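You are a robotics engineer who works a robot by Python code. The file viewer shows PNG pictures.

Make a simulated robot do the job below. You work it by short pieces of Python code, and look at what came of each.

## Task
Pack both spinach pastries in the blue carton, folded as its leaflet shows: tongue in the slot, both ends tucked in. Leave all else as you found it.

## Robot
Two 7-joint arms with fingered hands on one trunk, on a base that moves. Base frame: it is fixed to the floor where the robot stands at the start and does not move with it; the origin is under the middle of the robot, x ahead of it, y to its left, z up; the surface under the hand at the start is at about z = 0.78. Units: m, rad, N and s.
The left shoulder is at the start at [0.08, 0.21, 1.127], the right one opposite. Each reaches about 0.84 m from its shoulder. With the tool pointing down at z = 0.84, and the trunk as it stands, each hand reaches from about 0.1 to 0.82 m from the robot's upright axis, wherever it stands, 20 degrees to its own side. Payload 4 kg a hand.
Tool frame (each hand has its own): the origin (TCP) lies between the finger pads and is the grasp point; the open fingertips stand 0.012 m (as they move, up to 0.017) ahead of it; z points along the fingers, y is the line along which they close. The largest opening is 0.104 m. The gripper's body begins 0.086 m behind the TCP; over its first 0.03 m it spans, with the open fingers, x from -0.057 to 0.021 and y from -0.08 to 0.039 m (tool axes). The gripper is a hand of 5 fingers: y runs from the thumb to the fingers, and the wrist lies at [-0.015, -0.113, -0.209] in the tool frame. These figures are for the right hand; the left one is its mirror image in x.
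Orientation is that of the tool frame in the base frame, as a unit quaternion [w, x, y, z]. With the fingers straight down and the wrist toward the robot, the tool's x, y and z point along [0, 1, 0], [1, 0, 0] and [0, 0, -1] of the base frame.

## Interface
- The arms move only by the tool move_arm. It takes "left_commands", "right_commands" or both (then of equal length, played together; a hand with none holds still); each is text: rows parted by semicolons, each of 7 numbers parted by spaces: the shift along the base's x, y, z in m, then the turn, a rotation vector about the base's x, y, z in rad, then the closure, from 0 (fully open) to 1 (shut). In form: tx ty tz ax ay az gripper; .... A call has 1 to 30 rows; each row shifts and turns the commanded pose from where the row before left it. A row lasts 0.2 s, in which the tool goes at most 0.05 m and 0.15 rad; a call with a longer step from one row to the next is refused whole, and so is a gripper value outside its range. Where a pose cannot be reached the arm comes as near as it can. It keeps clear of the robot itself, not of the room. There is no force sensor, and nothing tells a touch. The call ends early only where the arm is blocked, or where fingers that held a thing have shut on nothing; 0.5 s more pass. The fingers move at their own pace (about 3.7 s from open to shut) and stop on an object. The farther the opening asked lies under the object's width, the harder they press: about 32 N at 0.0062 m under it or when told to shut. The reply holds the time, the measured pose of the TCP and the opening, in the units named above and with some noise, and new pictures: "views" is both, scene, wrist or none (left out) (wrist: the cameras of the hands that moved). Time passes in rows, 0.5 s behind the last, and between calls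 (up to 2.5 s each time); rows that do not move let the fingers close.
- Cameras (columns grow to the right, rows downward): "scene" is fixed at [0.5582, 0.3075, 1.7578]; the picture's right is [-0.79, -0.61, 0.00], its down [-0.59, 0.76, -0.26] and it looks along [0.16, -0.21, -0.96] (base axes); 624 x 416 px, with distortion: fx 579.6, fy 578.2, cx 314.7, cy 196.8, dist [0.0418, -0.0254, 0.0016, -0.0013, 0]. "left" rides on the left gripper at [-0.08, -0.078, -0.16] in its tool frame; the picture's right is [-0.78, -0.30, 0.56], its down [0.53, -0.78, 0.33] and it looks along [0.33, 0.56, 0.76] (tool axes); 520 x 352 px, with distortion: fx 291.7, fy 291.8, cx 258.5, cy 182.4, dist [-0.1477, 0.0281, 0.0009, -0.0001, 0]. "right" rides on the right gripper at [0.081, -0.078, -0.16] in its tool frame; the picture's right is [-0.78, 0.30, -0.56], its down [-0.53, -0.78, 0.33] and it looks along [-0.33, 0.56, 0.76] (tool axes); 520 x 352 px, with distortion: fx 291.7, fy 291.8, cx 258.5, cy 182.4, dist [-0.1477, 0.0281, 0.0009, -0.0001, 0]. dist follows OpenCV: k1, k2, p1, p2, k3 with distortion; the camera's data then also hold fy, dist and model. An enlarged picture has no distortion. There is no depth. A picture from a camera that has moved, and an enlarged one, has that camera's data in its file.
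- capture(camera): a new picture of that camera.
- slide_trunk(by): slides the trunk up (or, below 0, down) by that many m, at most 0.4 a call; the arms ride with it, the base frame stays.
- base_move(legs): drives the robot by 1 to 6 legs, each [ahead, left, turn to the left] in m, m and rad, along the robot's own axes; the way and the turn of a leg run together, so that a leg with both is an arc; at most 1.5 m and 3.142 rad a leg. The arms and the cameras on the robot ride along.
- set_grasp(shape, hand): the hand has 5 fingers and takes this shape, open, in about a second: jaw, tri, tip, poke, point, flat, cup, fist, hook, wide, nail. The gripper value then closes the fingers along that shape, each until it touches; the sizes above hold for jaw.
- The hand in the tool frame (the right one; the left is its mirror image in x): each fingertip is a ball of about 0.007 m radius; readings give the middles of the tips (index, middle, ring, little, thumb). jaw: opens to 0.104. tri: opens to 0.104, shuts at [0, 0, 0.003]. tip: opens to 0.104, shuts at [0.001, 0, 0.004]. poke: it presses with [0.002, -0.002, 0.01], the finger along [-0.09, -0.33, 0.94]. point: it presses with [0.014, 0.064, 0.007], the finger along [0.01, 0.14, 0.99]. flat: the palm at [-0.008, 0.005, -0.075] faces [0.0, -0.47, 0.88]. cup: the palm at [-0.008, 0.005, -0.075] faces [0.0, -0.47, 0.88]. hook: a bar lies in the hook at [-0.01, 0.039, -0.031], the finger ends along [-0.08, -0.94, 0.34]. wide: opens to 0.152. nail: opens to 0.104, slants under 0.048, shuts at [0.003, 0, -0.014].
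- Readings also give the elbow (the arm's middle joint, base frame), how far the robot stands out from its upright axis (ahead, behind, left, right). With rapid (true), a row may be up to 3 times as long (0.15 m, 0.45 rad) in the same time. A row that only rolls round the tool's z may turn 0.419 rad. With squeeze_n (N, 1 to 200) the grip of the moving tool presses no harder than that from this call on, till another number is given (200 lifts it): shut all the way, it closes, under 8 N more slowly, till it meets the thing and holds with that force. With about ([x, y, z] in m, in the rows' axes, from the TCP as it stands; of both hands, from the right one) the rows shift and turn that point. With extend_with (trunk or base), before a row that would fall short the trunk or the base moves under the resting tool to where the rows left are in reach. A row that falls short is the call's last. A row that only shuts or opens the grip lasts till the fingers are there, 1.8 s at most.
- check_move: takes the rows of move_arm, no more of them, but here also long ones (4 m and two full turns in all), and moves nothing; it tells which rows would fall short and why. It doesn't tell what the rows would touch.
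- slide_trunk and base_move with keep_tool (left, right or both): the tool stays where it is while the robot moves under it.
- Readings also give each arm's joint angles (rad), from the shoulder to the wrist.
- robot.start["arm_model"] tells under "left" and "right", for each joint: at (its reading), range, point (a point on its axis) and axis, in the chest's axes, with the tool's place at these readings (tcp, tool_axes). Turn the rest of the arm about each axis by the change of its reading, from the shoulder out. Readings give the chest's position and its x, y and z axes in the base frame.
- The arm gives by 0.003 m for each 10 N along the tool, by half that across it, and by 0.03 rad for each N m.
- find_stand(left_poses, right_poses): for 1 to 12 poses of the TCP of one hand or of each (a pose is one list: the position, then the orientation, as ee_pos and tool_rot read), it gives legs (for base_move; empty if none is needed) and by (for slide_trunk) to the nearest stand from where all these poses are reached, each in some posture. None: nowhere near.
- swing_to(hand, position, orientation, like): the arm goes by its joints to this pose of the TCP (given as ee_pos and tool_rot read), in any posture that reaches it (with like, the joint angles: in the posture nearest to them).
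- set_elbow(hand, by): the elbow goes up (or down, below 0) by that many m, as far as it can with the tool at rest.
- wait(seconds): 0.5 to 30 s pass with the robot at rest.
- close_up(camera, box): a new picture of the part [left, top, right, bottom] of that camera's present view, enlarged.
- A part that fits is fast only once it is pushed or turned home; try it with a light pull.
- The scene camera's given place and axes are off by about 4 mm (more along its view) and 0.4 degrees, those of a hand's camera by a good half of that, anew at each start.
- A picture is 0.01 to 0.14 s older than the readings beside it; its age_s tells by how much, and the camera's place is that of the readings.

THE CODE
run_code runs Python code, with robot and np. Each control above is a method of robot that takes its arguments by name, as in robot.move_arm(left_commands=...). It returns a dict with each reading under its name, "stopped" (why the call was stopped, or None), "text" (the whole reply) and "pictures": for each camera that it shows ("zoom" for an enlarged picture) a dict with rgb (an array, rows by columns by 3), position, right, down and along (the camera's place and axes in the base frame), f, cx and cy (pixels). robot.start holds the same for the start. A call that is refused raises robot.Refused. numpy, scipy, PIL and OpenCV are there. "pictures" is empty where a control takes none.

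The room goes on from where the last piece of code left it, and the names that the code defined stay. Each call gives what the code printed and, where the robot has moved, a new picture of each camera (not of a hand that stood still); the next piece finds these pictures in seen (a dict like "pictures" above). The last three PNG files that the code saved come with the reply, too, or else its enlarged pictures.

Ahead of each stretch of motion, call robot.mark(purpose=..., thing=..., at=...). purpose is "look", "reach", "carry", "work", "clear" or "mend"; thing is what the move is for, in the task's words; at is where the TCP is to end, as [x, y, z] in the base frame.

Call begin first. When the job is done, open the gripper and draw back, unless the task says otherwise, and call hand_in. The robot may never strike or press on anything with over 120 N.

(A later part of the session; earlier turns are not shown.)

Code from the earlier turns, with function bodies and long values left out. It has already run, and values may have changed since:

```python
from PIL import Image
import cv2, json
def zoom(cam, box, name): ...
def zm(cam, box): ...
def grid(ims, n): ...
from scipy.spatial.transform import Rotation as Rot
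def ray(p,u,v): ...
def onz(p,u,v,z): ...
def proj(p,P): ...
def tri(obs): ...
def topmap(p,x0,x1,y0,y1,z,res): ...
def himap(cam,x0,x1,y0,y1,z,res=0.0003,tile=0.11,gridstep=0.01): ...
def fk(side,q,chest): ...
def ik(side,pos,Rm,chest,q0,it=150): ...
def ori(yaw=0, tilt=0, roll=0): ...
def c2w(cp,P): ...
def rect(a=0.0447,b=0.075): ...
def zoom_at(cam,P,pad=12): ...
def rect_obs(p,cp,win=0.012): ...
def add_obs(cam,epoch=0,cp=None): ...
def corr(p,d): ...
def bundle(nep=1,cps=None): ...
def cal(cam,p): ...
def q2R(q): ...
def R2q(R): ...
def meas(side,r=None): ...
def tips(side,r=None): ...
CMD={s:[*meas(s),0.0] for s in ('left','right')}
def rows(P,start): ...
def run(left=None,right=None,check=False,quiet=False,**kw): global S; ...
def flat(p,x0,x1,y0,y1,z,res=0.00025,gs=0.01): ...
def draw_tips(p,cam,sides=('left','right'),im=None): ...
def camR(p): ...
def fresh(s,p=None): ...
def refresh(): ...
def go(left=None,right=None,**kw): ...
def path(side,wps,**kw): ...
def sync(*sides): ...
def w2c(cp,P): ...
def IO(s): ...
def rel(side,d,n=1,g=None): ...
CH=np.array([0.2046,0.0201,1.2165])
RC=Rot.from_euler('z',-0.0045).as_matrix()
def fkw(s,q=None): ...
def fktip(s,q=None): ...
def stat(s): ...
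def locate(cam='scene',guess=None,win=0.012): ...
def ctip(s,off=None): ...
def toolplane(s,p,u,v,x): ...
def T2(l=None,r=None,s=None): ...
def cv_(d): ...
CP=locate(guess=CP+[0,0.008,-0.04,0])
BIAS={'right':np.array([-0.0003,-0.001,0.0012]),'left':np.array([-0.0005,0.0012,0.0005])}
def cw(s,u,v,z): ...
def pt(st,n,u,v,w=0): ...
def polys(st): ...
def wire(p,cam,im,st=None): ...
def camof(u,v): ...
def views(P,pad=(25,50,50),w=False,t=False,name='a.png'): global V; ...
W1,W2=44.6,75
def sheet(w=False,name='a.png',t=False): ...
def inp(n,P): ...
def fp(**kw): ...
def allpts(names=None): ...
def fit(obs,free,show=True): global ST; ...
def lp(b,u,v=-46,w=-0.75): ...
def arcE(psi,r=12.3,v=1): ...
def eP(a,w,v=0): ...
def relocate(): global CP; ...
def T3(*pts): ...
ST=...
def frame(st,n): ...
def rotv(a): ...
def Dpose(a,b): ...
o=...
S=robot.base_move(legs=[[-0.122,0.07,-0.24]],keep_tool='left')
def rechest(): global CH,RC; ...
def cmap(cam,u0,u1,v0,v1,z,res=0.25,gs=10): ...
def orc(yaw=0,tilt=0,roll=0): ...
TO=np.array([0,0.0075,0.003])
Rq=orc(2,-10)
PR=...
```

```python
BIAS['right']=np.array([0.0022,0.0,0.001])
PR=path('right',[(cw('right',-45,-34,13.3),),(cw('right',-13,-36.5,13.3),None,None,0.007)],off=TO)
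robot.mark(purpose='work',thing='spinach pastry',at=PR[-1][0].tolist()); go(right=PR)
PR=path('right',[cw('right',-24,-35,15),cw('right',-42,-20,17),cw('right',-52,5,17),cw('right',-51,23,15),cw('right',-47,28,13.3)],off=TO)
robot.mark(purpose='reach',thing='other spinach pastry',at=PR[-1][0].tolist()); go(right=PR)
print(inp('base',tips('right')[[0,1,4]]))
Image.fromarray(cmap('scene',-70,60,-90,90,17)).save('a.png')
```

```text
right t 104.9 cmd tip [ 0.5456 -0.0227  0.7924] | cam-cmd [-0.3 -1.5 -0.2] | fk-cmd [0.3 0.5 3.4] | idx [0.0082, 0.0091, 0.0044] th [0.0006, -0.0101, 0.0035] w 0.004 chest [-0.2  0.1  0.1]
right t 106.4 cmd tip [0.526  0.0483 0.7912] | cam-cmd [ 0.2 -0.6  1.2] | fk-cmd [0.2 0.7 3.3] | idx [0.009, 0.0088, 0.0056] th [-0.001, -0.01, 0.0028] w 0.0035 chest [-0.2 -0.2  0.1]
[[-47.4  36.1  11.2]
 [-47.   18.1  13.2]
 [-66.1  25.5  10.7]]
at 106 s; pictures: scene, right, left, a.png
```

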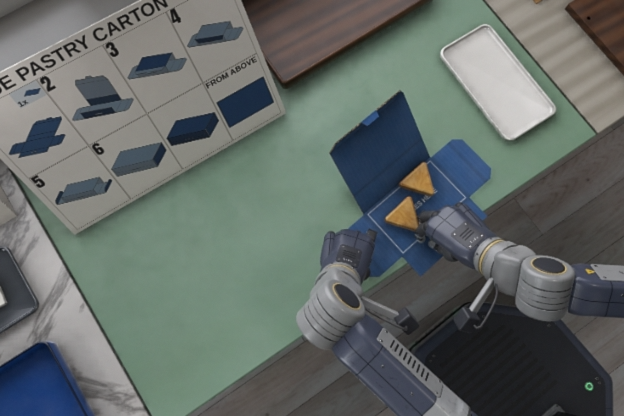

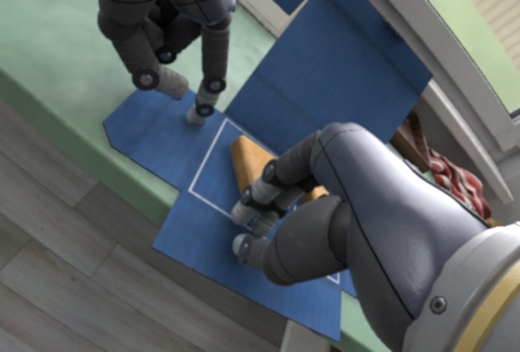

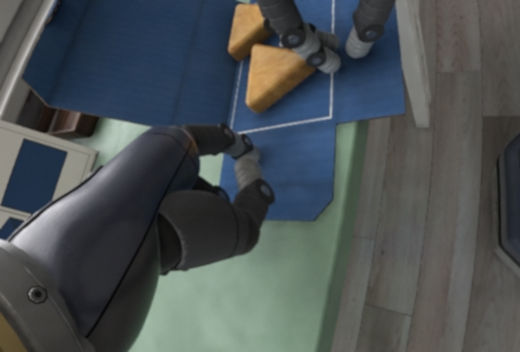

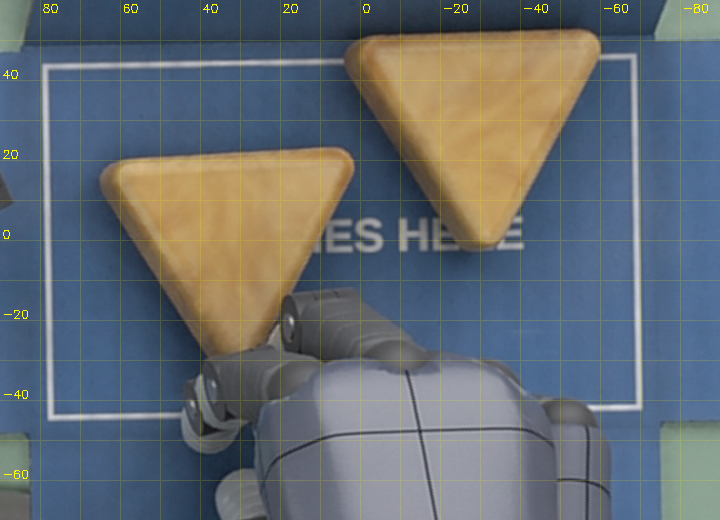

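```python
relocate(); BIAS['right']=np.array([0.0003,-0.0005,0.001])
PR=path('right',[(cw('right',-43,28.5,13.3),),(cw('right',-14.5,32,13.3),None,None,0.007)],off=TO)
robot.mark(purpose='work',thing='other spinach pastry',at=PR[-1][0].tolist()); go(right=PR)
MO=np.array([-0.008,0.059,0.0045]); RA=orc(25,-33)
PR=path('right',[(cw('right',-28,32,17),),(cw('right',-60,30,30),None,0.6),(cw('right',-100,28,32),orc(8,-14),0.0)],off=TO)
PR+=path('right',[(cw('right',-80,45,32),orc(15,-22),0.0,0.02),(cw('right',-104,55,14),RA,0.0,0.015),(cw('right',-106,55,-2),None,None,0.008),(cw('right',-102,55,-12),None,None,0.006)],off=MO,start=PR[-1])
r=run(right=PR,check=True)
if 'every row is in reach' in r['text']:
    robot.mark(purpose='reach',thing='front wall of the blue carton',at=PR[-1][0].tolist()); go(right=PR)
    print(inp('base',tips('right')[[0,1,4]]),S['right_joint angles'])
    Image.fromarray(cmap('scene',-120,60,-90,90,17)).save('b.png')
    views(c2w(CP,[-0.08,0.05,0.0]),pad=(40,90,80),t=True)
```

```text
locate scene [ 0.567   0.0015 -0.1949  0.7812] 6 0.24
right t 108.1 cmd tip [0.5619 0.0447 0.7912] | cam-cmd [ 0.4 -1.5  2.6] | fk-cmd [-0.2 -0.7  3.1] | idx [0.009, 0.0088, 0.0056] th [-0.0001, -0.0113, 0.0032] w 0.0026 chest [-0.5  0.2  0.1]
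every row is in reach
right fingertips at the last pose, as now bent (base frame): [[0.433, 0.082, 0.741], [0.437, 0.064, 0.742], [0.397, 0.038, 0.783], [0.395, 0.026, 0.788], [0.418, 0.069, 0.732]]
right t 111.4 cmd tip [0.4713 0.0927 0.7684] | cam-cmd [-0.2  0.4  1.1] | fk-cmd [-0.3  0.1  2.8] | idx [0.01, 0.0577, 0.0034] th [0.0006, -0.0581, 0.0013] w 0.0984 chest [-0.3 -0.2  0. ]
[[-111.8   71.4  -11.7]
 [-102.7   54.5  -11.7]
 [-197.1   21.4  -72.8]] [-0.845, -0.276, -0.152, 1.297, -1.885, -0.513, 2.072]
at 111 s; pictures: scene, right, left, b.png, a.png
```

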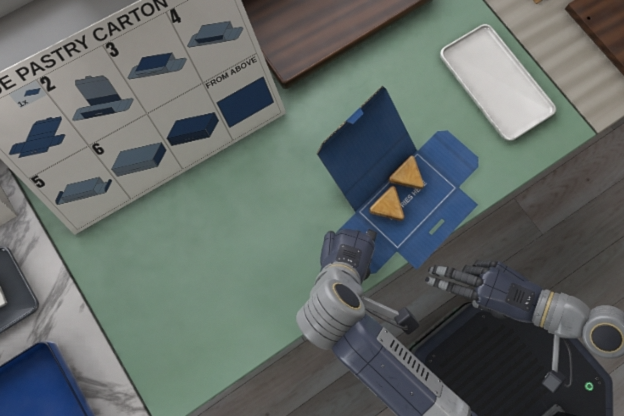

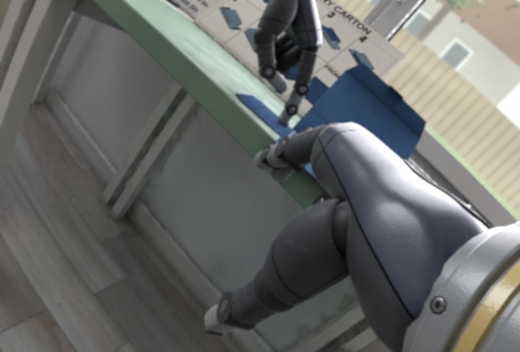

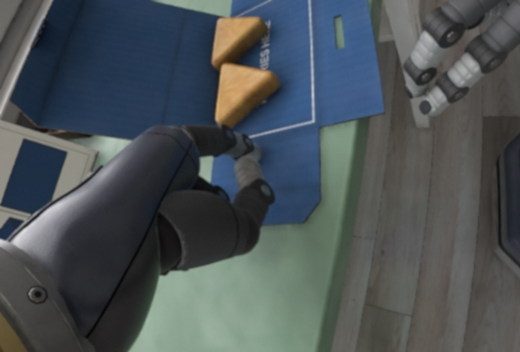

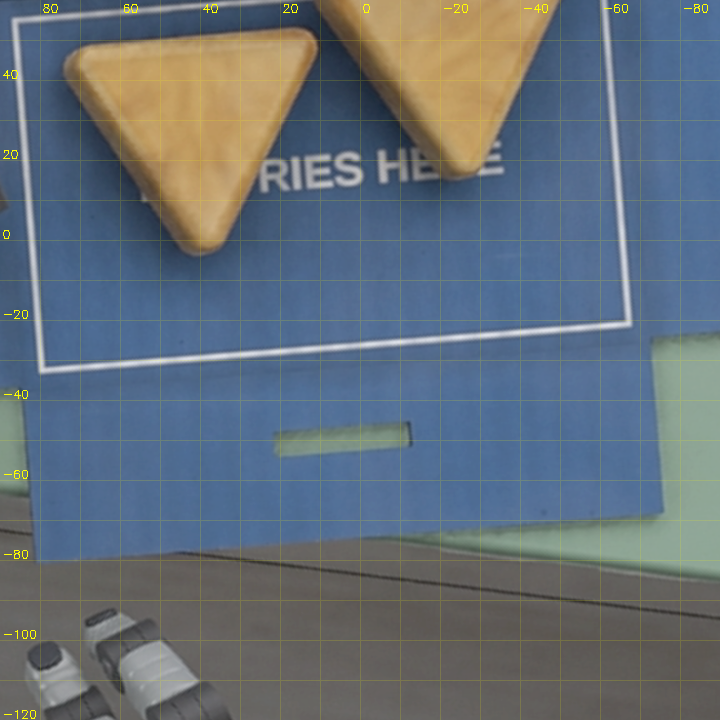

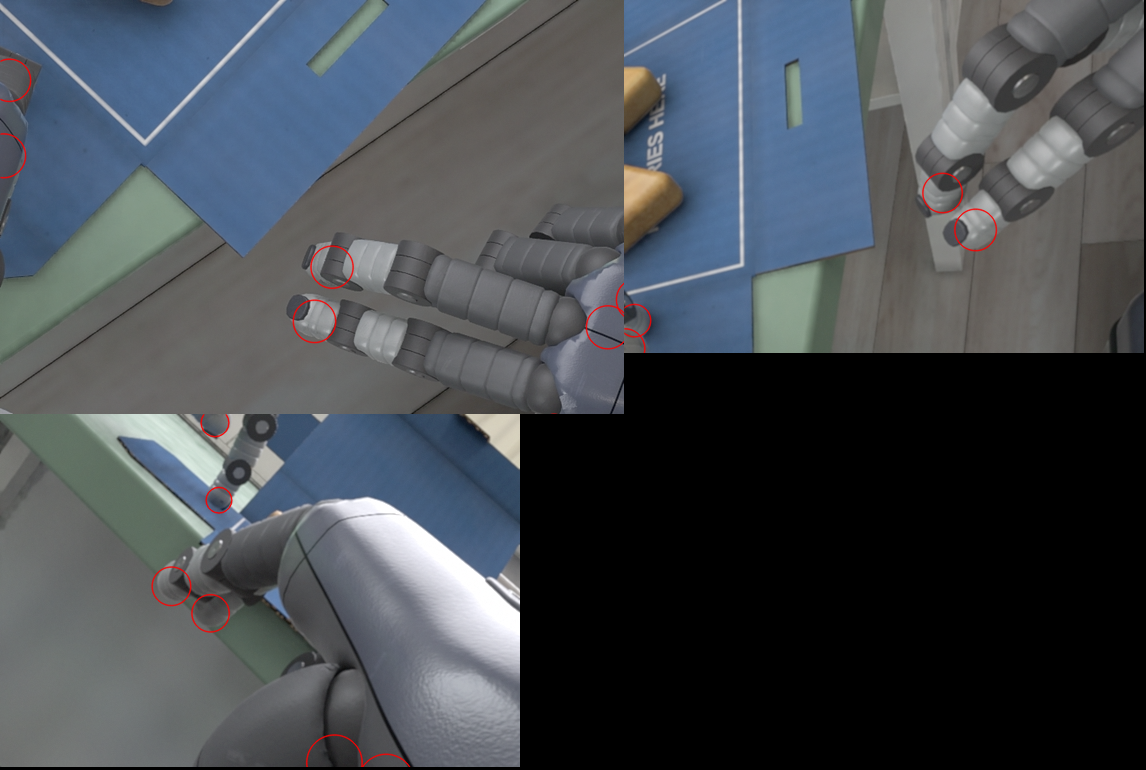

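```python
ST.update(x=0.5855,y=0.001,yaw=-6.5); relocate(); stat('left'); print(inp('base',tips('left')[0]))
CMD['left'][0]=CMD['left'][0]+[-0.0019,-0.002,0.0045]
PL=rel('left',[0,0,-0.005],3); PL+=path('left',[(PL[-1][0]+cv_([-0.019,0,0]),None,None,0.005)],start=PL[-1])
m0=ctip('right',MO)
PR=path('right',[(m0+[-0.002,-0.003,0.018],),(m0+[0.008,-0.015,0.036],orc(15,-30),None,0.012)],off=MO)
robot.mark(purpose='mend',thing='blue carton',at=PL[-1][0].tolist())
go(left=PL,right=PR); ST['x']-=0.016; relocate(); print(inp('base',tips('left')[0]),inp('base',tips('right')[[0,1,4]]))
Image.fromarray(cmap('scene',-120,60,-90,90,17)).save('b.png')
```

```text
locate scene [ 0.586   0.0024 -0.1166  0.7812] 8 0.24
left t 111.4 cmd tip [0.5997 0.0955 0.782 ] | cam-cmd [-1.8 -1.6  4.7] | fk-cmd [-3.1 -1.4  7.5] | idx [-0.0139, 0.0637, 0.0006] th [-0.0179, 0.0311, -0.027] w 0.0001 chest [-0.3 -0.2  0. ]
[ 1.2 92.3  5.5]
left t 113.2 cmd tip [0.5799 0.0953 0.783 ] | cam-cmd [ 5.  -1.6  4.3] | fk-cmd [2.9 0.2 6.5] | idx [-0.0132, 0.0643, -0.0009] th [-0.0179, 0.0311, -0.027] w 0.0001 chest [-0.5 -0.2  0. ]
right t 113.2 cmd tip [0.481  0.0782 0.8045] | cam-cmd [ 1.1 -0.1  0.5] | fk-cmd [0.4 0.5 2.4] | idx [0.01, 0.0577, 0.0034] th [0.0006, -0.0581, 0.0013] w 0.0984 chest [-0.5 -0.2  0. ]
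locate scene [ 0.5771  0.0012 -0.0579  0.7812] 8 0.23
[ 2.4 92.8  6.1] [[ -99.4   71.4   23.8]
 [ -94.2   52.9   23.6]
 [-196.6   41.5  -32.4]]
at 113 s; pictures: scene, right, left, b.png
```

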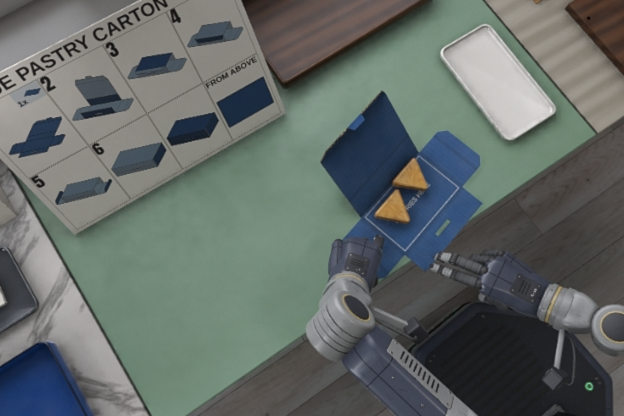

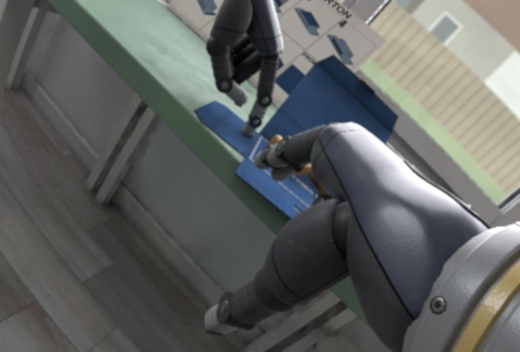

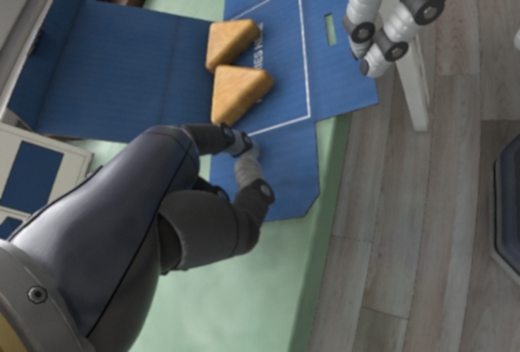

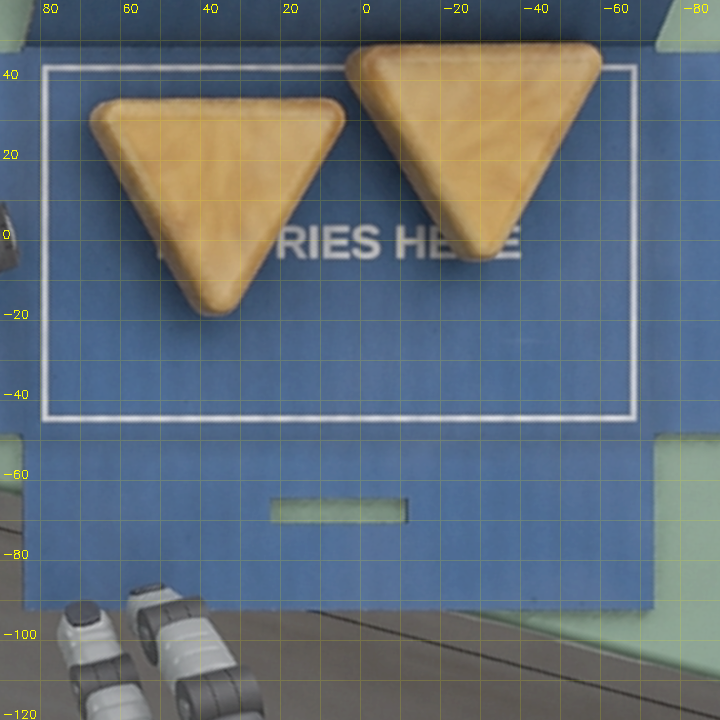

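```python
BIAS['right']=np.array([0.0005,-0.0002,0.0008]); RA=orc(12,-31)
PR=path('right',[(cw('right',-45,36,16),RA,None,0.02),(cw('right',-31,34,11.5),None,None,0.008),(cw('right',-13,34.5,11.5),None,None,0.005)],off=MO)
robot.mark(purpose='mend',thing='other spinach pastry',at=PR[-1][0].tolist()); go(right=PR)
RA=orc(18,-33)
PR=path('right',[cw('right',-26,35,15),(cw('right',-92,54,20),RA,None,0.022),(cw('right',-106,58,12),),(cw('right',-107,58,-2),None,None,0.008),(cw('right',-102,58,-12),None,None,0.006)],off=MO)
robot.mark(purpose='reach',thing='front wall of the blue carton',at=PR[-1][0].tolist()); go(right=PR)
relocate(); print(inp('base',tips('left')[0]),inp('base',tips('right')[[0,1,4]]))
Image.fromarray(cmap('scene',-120,60,-90,90,17)).save('b.png')
views(c2w(CP,[-0.09,0.06,0.0]),pad=(25,50,60),t=False)
```

```text
right t 115.3 cmd tip [0.5613 0.0541 0.7922] | cam-cmd [-0.5 -1.4  0.6] | fk-cmd [-1.  -0.4  2. ] | idx [0.01, 0.0577, 0.0034] th [0.0006, -0.0581, 0.0013] w 0.0982 chest [-0.3 -0.5  0. ]
right t 117.7 cmd tip [0.4719 0.0822 0.7686] | cam-cmd [-0.7  0.  -0.2] | fk-cmd [-0.6  0.5  3. ] | idx [0.01, 0.0577, 0.0034] th [0.0006, -0.0581, 0.0013] w 0.0986 chest [-0.8 -1.3 -0.1]
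locate scene [ 0.5757  0.0023 -0.0521  0.7812] 6 0.23
[ 0.2 93.4  6.7] [[-108.6   74.4  -12.8]
 [-101.6   56.5  -12.9]
 [-199.6   36.   -74. ]]
at 118 s; pictures: scene, right, left, b.png, a.png
```

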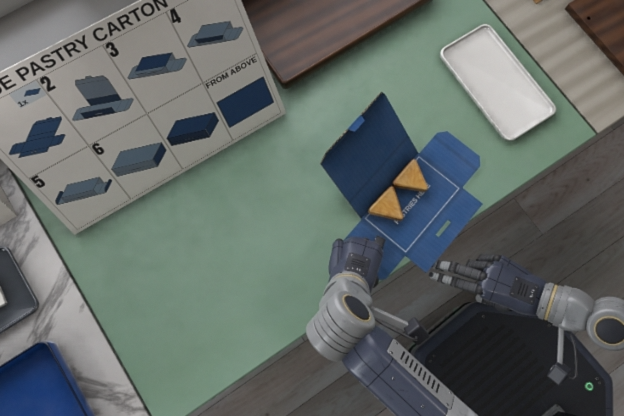

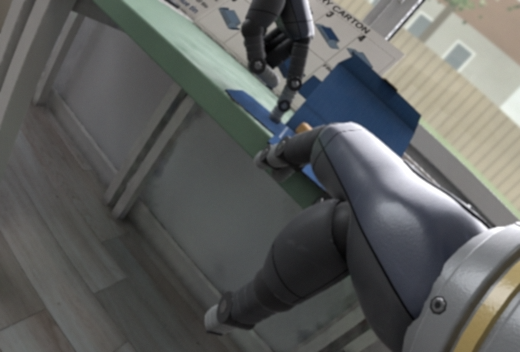

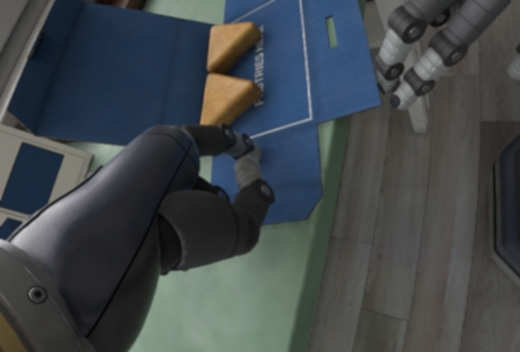

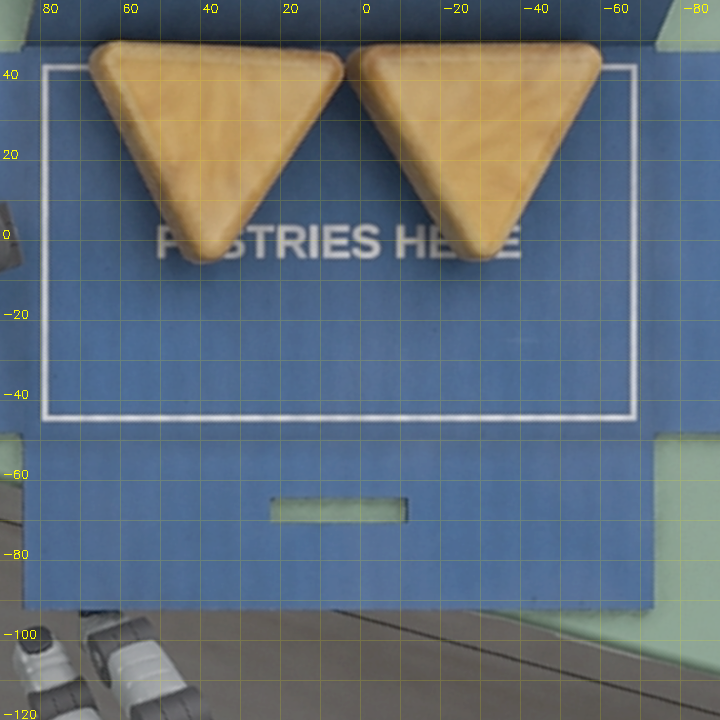

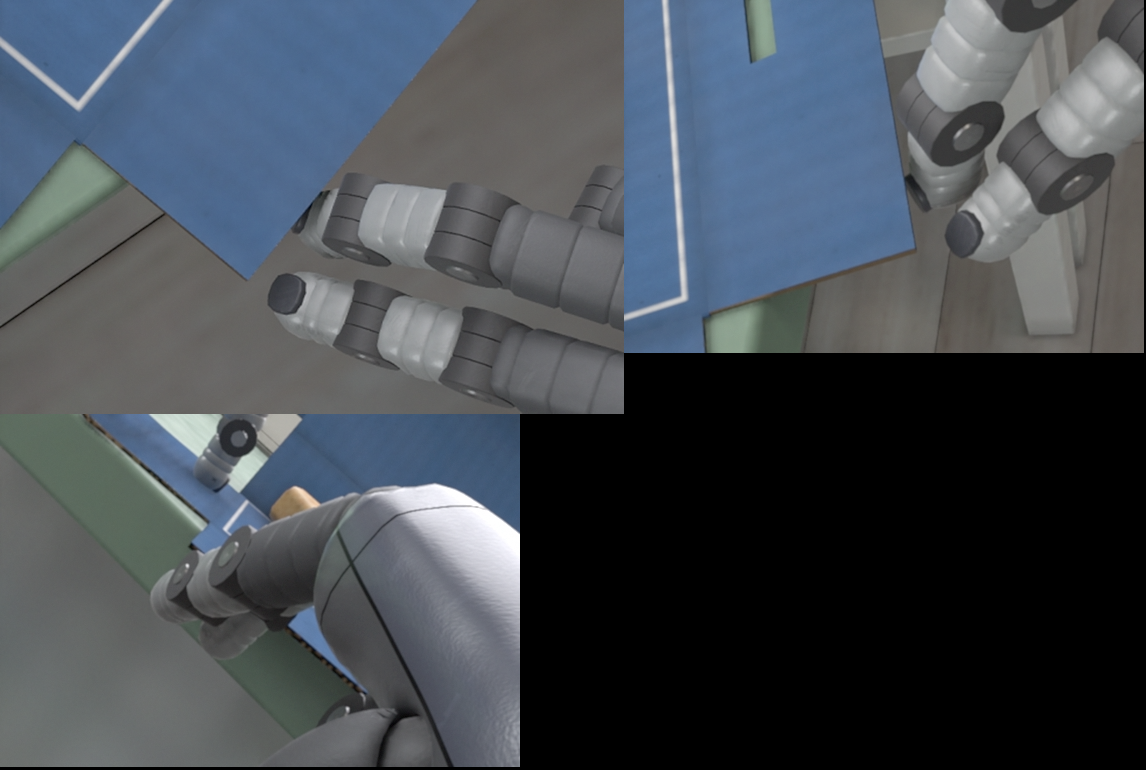

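```python
pt_,R_=meas('right')
dip=R_.T@(T3((965,136),(347,252))-pt_)-[0.0077,0,0]; print(dip, inp('base',pt_+R_@dip))
dipi=R_.T@(T3((1077,186),(357,353))-pt_)-[0.0077,0,0]; print(dipi)
def wallA(A,L,n=7.5,v=57,du=0):
    a=np.radians(A); return cw('right',-50-L*np.cos(a)-n*np.sin(a)+du,v,-0.7+L*np.sin(a)-n*np.cos(a))
assert abs(dip[0]+0.008)<0.004 and abs(np.linalg.norm(dip-MO)-0.017)<0.005
dip[0]=-0.008
PR=path('right',[(cw('right',-104,57,-8),None,None,0.008),cw('right',-98,57,-10.5),cw('right',-94,57,-9.5)]+[wallA(A,L,du=d) for A,L,d in [(8,42,0.5),(18,40,1),(30,39,1.5),(42,38,2),(54,38,2),(66,38,2),(78,39,2)]],off=dip)
robot.mark(purpose='work',thing='front wall of the blue carton',at=PR[-1][0].tolist()); go(right=PR)
ST['A']=76; relocate(); print(inp('base',tips('left')[0]),inp('A',tips('right')[[0,1]]))
views(c2w(CP,[-0.05,0.04,0.02]),pad=(45,90,110),w=True)
```

```text
[0.4733 0.0714 0.7877] [1.1 1.1]
[-0.0086  0.0677 -0.0132] [-103.6   56.4    6.5]
[0.4587 0.0853 0.7797] [1.5 1.5]
[ 0.0085  0.0544 -0.0122]
right t 120.2 cmd tip [0.5109 0.0803 0.7969] | cam-cmd [ 1.  -1.8  1.3] | fk-cmd [ 1.1 -0.   1.8] | idx [0.01, 0.0577, 0.0034] th [0.0006, -0.0581, 0.0013] w 0.0987 chest [-0.3 -1.1 -0.1]
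locate scene [0.5833 0.0024 0.0072 0.7812] 6 0.19
[-0.5 94.6  6.8] [[-72.2  76.6 -16.7]
 [-71.1  59.3  -9.8]]
at 120 s; pictures: scene, right, a.png
```

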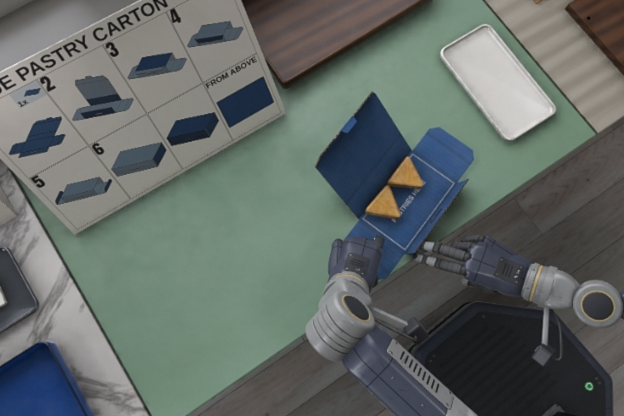

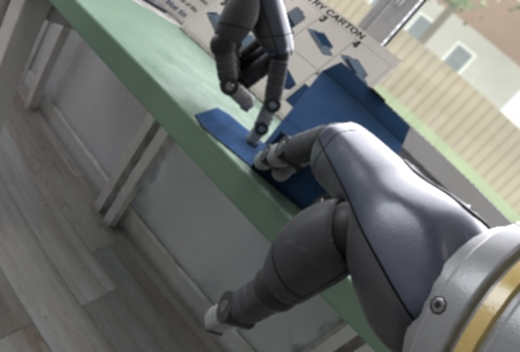

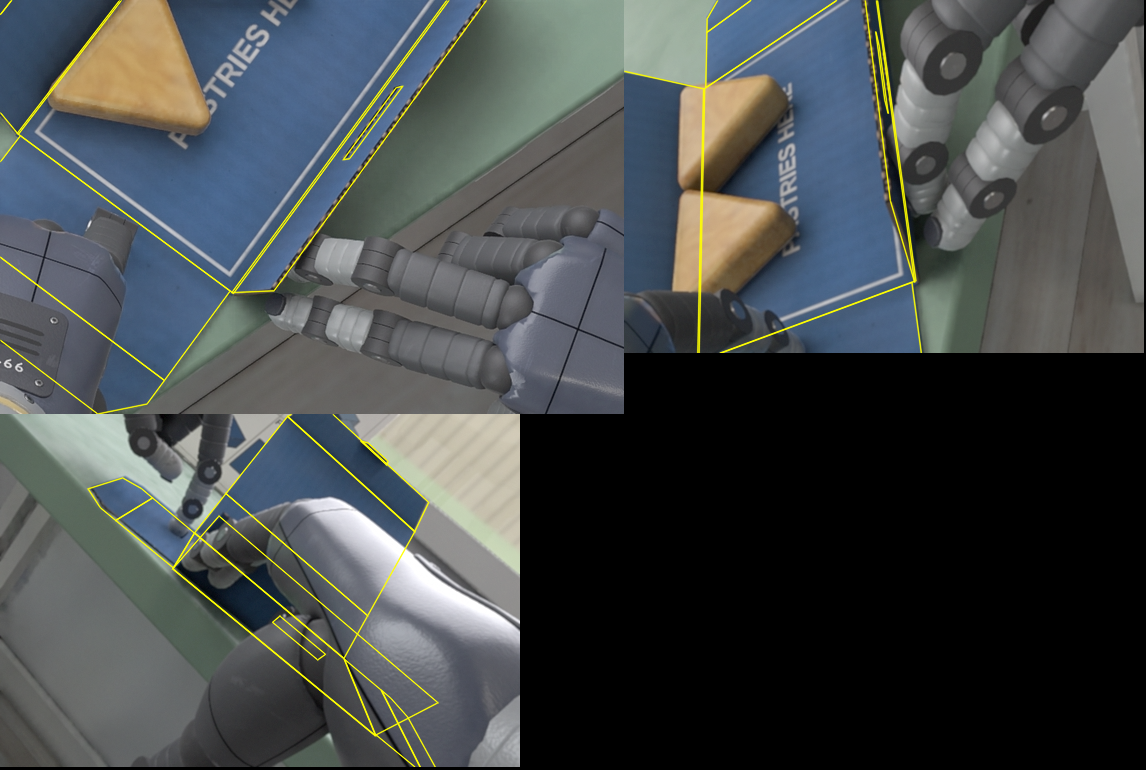

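```python
PR=path('right',[wallA(A,L,v=60,du=d) for A,L,d in [(78,28,0),(82,37,0.5),(92,38,1.5),(104,37,2),(116,35.5,2),(128,34,2),(140,33,1.5),(150,32,1),(158,31.5,0.5)]],off=MO)
go(right=PR)
ST['A']=156; relocate(); print(inp('base',tips('left')[0]),inp('base',tips('right')[[0,1]]))
views(c2w(CP,[-0.03,0.04,0.01]),pad=(45,80,110),w=True,name='b.png'); sheet()
```

```text
right t 122.5 cmd tip [0.5531 0.0795 0.7987] | cam-cmd [0.3 0.2 3.1] | fk-cmd [0.1 1.4 5.1] | idx [0.01, 0.0577, 0.0034] th [0.0006, -0.0581, 0.0013] w 0.0987 chest [-1.  -0.8  0.4]
locate scene [ 0.5553 -0.0004  0.073   0.7812] 4 0.08
[33.8 94.7  5.6] [[ 3.9 80.  20.5]
 [10.4 61.5 21.4]]
at 123 s; pictures: scene, right, b.png, a.png
```

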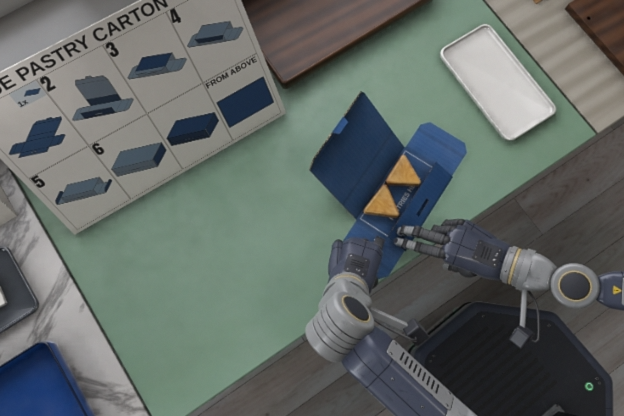

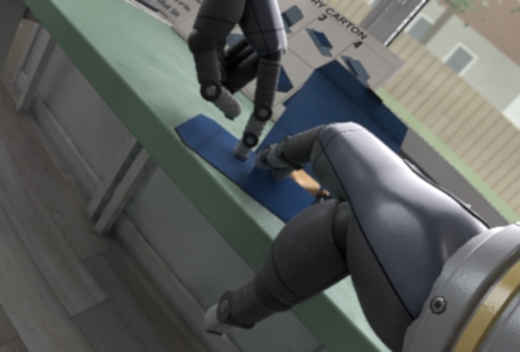

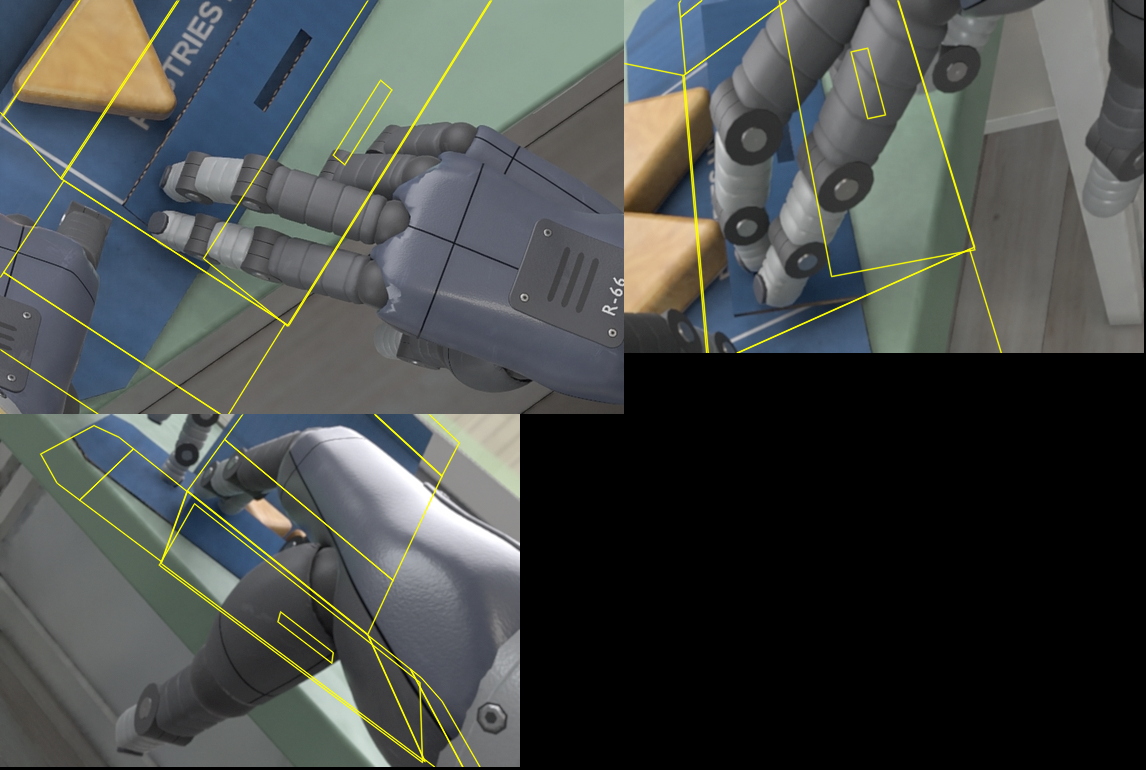

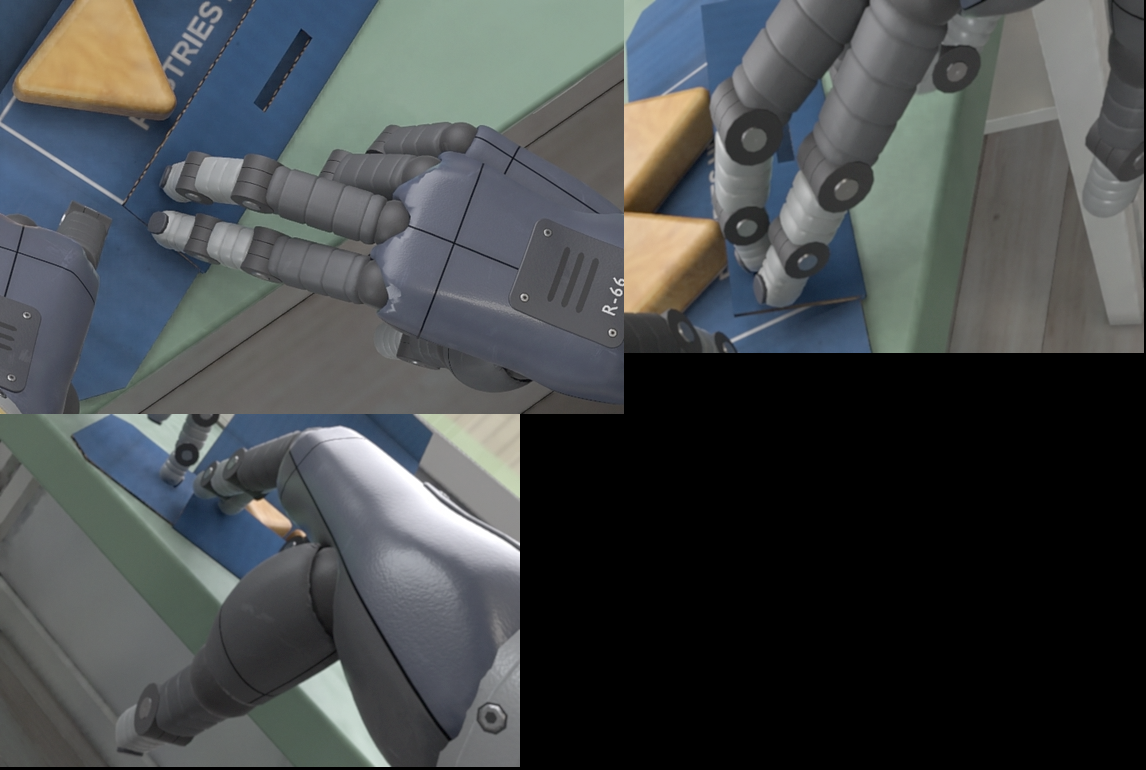

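```python
ST.update(x=0.5895,y=0.002); CP[:2]=0.5895,0.002
m0=ctip('right',MO)
go(right=path('right',[(m0+cv_([0.004,0,-0.0105]),None,None,0.003)],off=MO)); ST['A']=170
print(inp('base',tips('right')[[0,1]]))
views(c2w(CP,[-0.01,0.02,0.01]),pad=(45,90,110),w=True,name='b.png')
PR=path('right',[wallA(A,L,v=60,n=n) for A,L,n in [(160,31,7.5),(140,33,7.5),(118,35,7.5),(98,37,8),(84,39,9),(76,44,11)]]+[(cw('right',-78,48,62),orc(10,-25),0.5)],off=MO)
robot.mark(purpose='clear',thing='front wall of the blue carton',at=PR[-1][0].tolist()); go(right=PR); ST['A']=82
views(allpts(),pad=(12,12,20))
```

```text
right t 123.7 cmd tip [0.5571 0.0798 0.7882] | cam-cmd [ 0.1 -0.4  3.3] | fk-cmd [ 0.3 -0.7  4.9] | idx [0.01, 0.0577, 0.0034] th [0.0006, -0.0581, 0.0013] w 0.0976 chest [-0.9 -1.1  0.4]
[[-26.6  79.5  10.3]
 [-22.7  61.1  11.8]]
right t 126.2 cmd tip [0.4816 0.0554 0.8325] | cam-cmd [-0.  -0.   0.2] | fk-cmd [0.3 0.4 1.4] | idx [0.0091, 0.0343, 0.0039] th [0.0001, -0.0343, 0.0034] w 0.0555 chest [-0.9 -1.2  0.4]
at 126 s; pictures: scene, right, b.png, a.png
```

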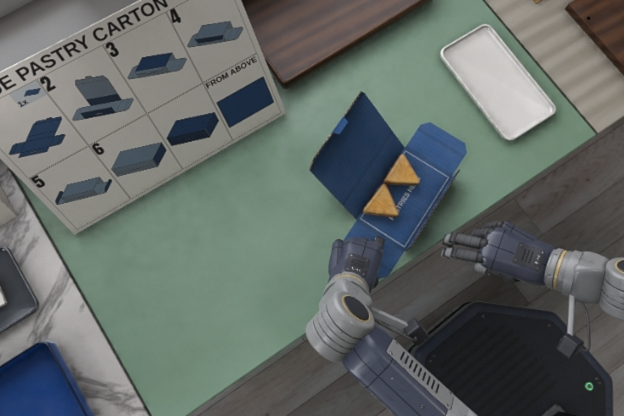

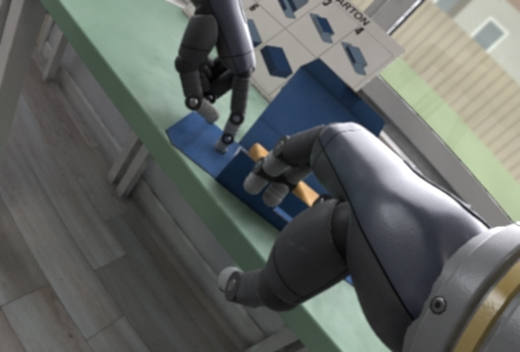

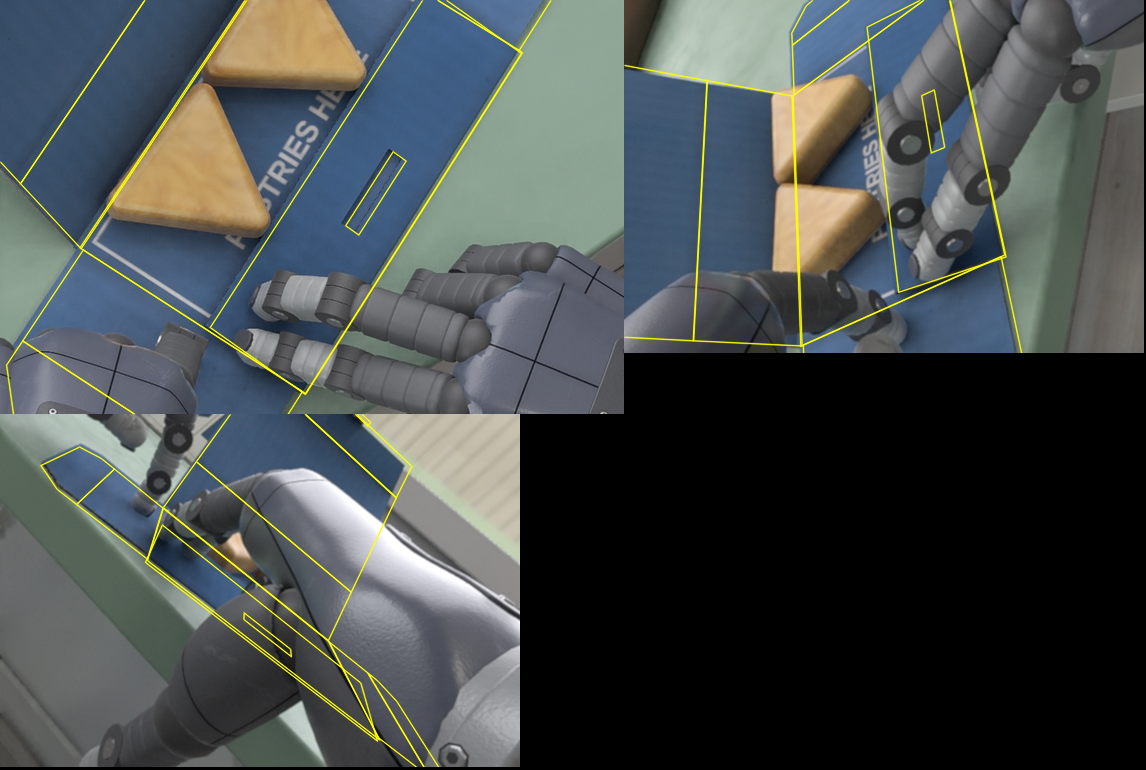

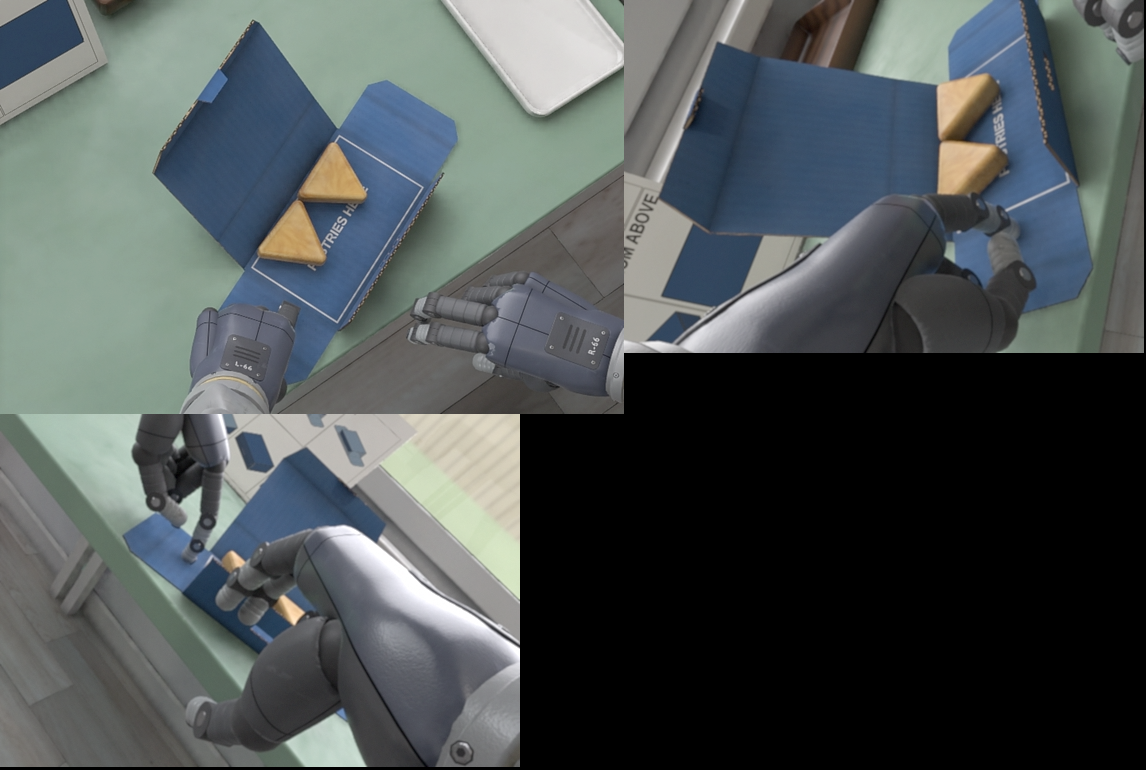

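```python
o=[('base',W1,W2,251,268),('base',-W1,-W2,422,187),('base',-W1,W2,338,321),('base',W1,-W2,339,136),('D',224.3,68.4,162,152),('C',198.3,80,153,173),('D',224.3,-68.4,255,21),('A',-93.4,80,349,320),('A',-93.4,-80,443,173),
('base',-W1,W2,1068,180),('C',198.3,80,711,232),('D',224.3,68.4,659,195),('D',224.3,-68.4,717,43),('C',198.3,-80,754,56),('A',-93.4,80,1045,145),('D',224.3,16.2,688,131),('E',235.3,12,208,103),('E',235.3,-12,227,79),('A',-50,80,1076,186),
('D',224.3,68.4,306,447),('C',198.3,80,284,461),('D',224.3,-68.4,387,523)]
fit(o,['x','y','yaw','A','B','D','E'])
```

```text
x=0.5919(0.00032)  y=0.002158(0.00026)  yaw=4.465(0.11)  A=87.55(0.65)  B=48.37(0.32)  D=42.63(1.5)  E=72.45(7) | res mm [0.9 0.6 1.1 0.5 0.7 0.6 1.3 1.8 1.1 0.7 0.7 1.9 1.4 3.5 0.7 2.4 2.3 0.1 0.7 0.9 2.5 1.7] cam [-1.2  0.  -2.8 -7.3  5.4  3.  -0.8  0.4 -2.2  1.4 -4.  11.5]
at 126 s; pictures: b.png
```

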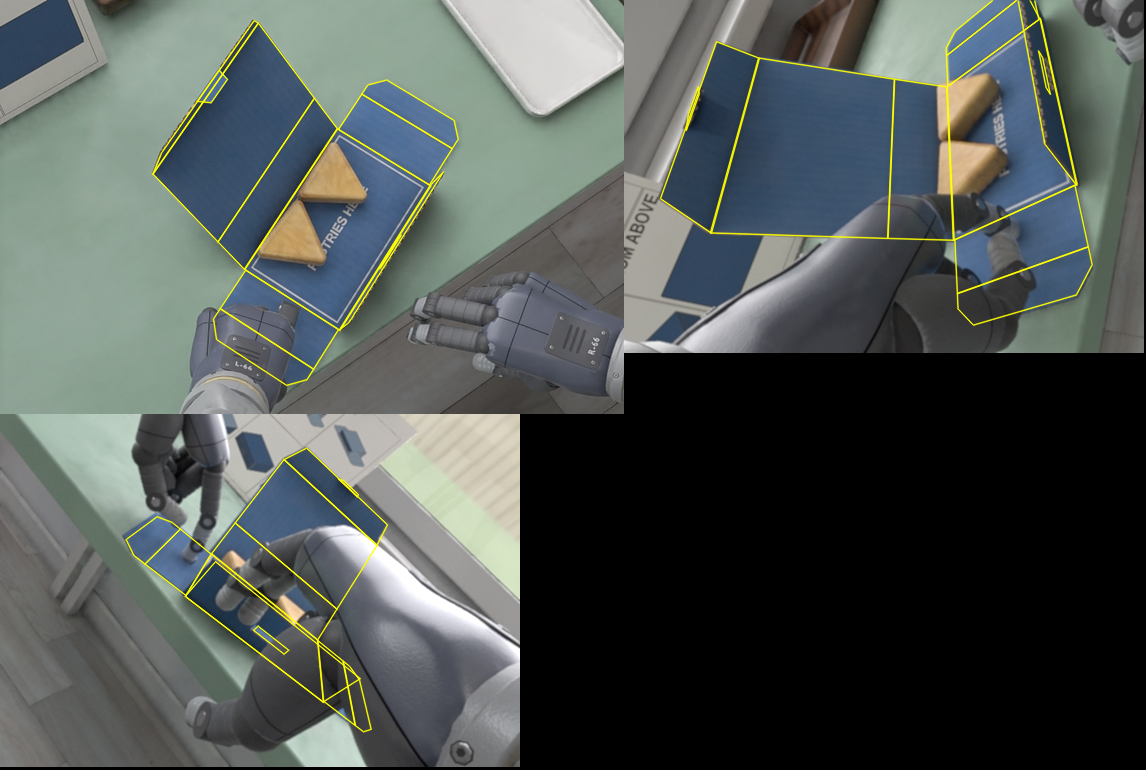

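```python
ST['E']=85; BIAS['right']=np.array([0.0,-0.0005,-0.0005])
def thoff(g): return np.array([0.0002,-0.008-0.053*(1-g),0.0035])
def thpose(B,C,D,L,tilt,g,w=-8.9,v=-40):
    R=orc(0,tilt); p=pt(dict(ST,B=B,C=C,D=D),'D',198.3+L,v,w)-BIAS['right']; return (p-R@thoff(g),R,g)
a=thpose(48.4,0.4,42.6,50,0,0.8,-14)
PR=path('right',[(cw('right',-70,20,110),orc(6,-18),0.8,0.035),(cw('right',40,-25,170),orc(2,-6),0.8,0.035),(a[0]+[-0.025,0,0.01],a[1],0.8,0.035),a+(0.015,),thpose(48.4,0.4,42.6,23,0,0.8,-14)+(0.009,)])
r=run(right=PR+path('right',[thpose(82,5,50,24,22,0.8),thpose(82,6,110,19,18,0.85)],start=PR[-1]),check=True)
if 'every row is in reach' in r['text']:
    robot.mark(purpose='reach',thing='lip of the blue carton',at=PR[-1][0].tolist()); go(right=PR)
    print(inp('D',tips('right')[[0,1,4]]))
    views(pt(ST,'D',212,-25),pad=(30,45,70),w=True,t=True,name='b.png'); sheet()
```

```text
every row is in reach
right fingertips at the last pose, as now bent (base frame): [[0.682, -0.022, 0.916], [0.683, -0.04, 0.916], [0.663, -0.057, 0.985], [0.665, -0.068, 0.992], [0.618, -0.036, 0.938]]
right t 130.5 cmd tip [ 0.7914 -0.0143  0.9163] | cam-cmd [0.8 0.8 0.1] | fk-cmd [-1.2  1.6  2.8] | idx [0.0078, 0.0183, 0.0029] th [-0.0004, -0.0199, 0.003] w 0.0205 chest [ 1.  -1.3  0.6]
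[[221.6 -31.2 -51.8]
 [221.7 -47.5 -50.2]
 [222.3 -39.3 -13.6]]
at 130 s; pictures: scene, right, b.png, a.png
```

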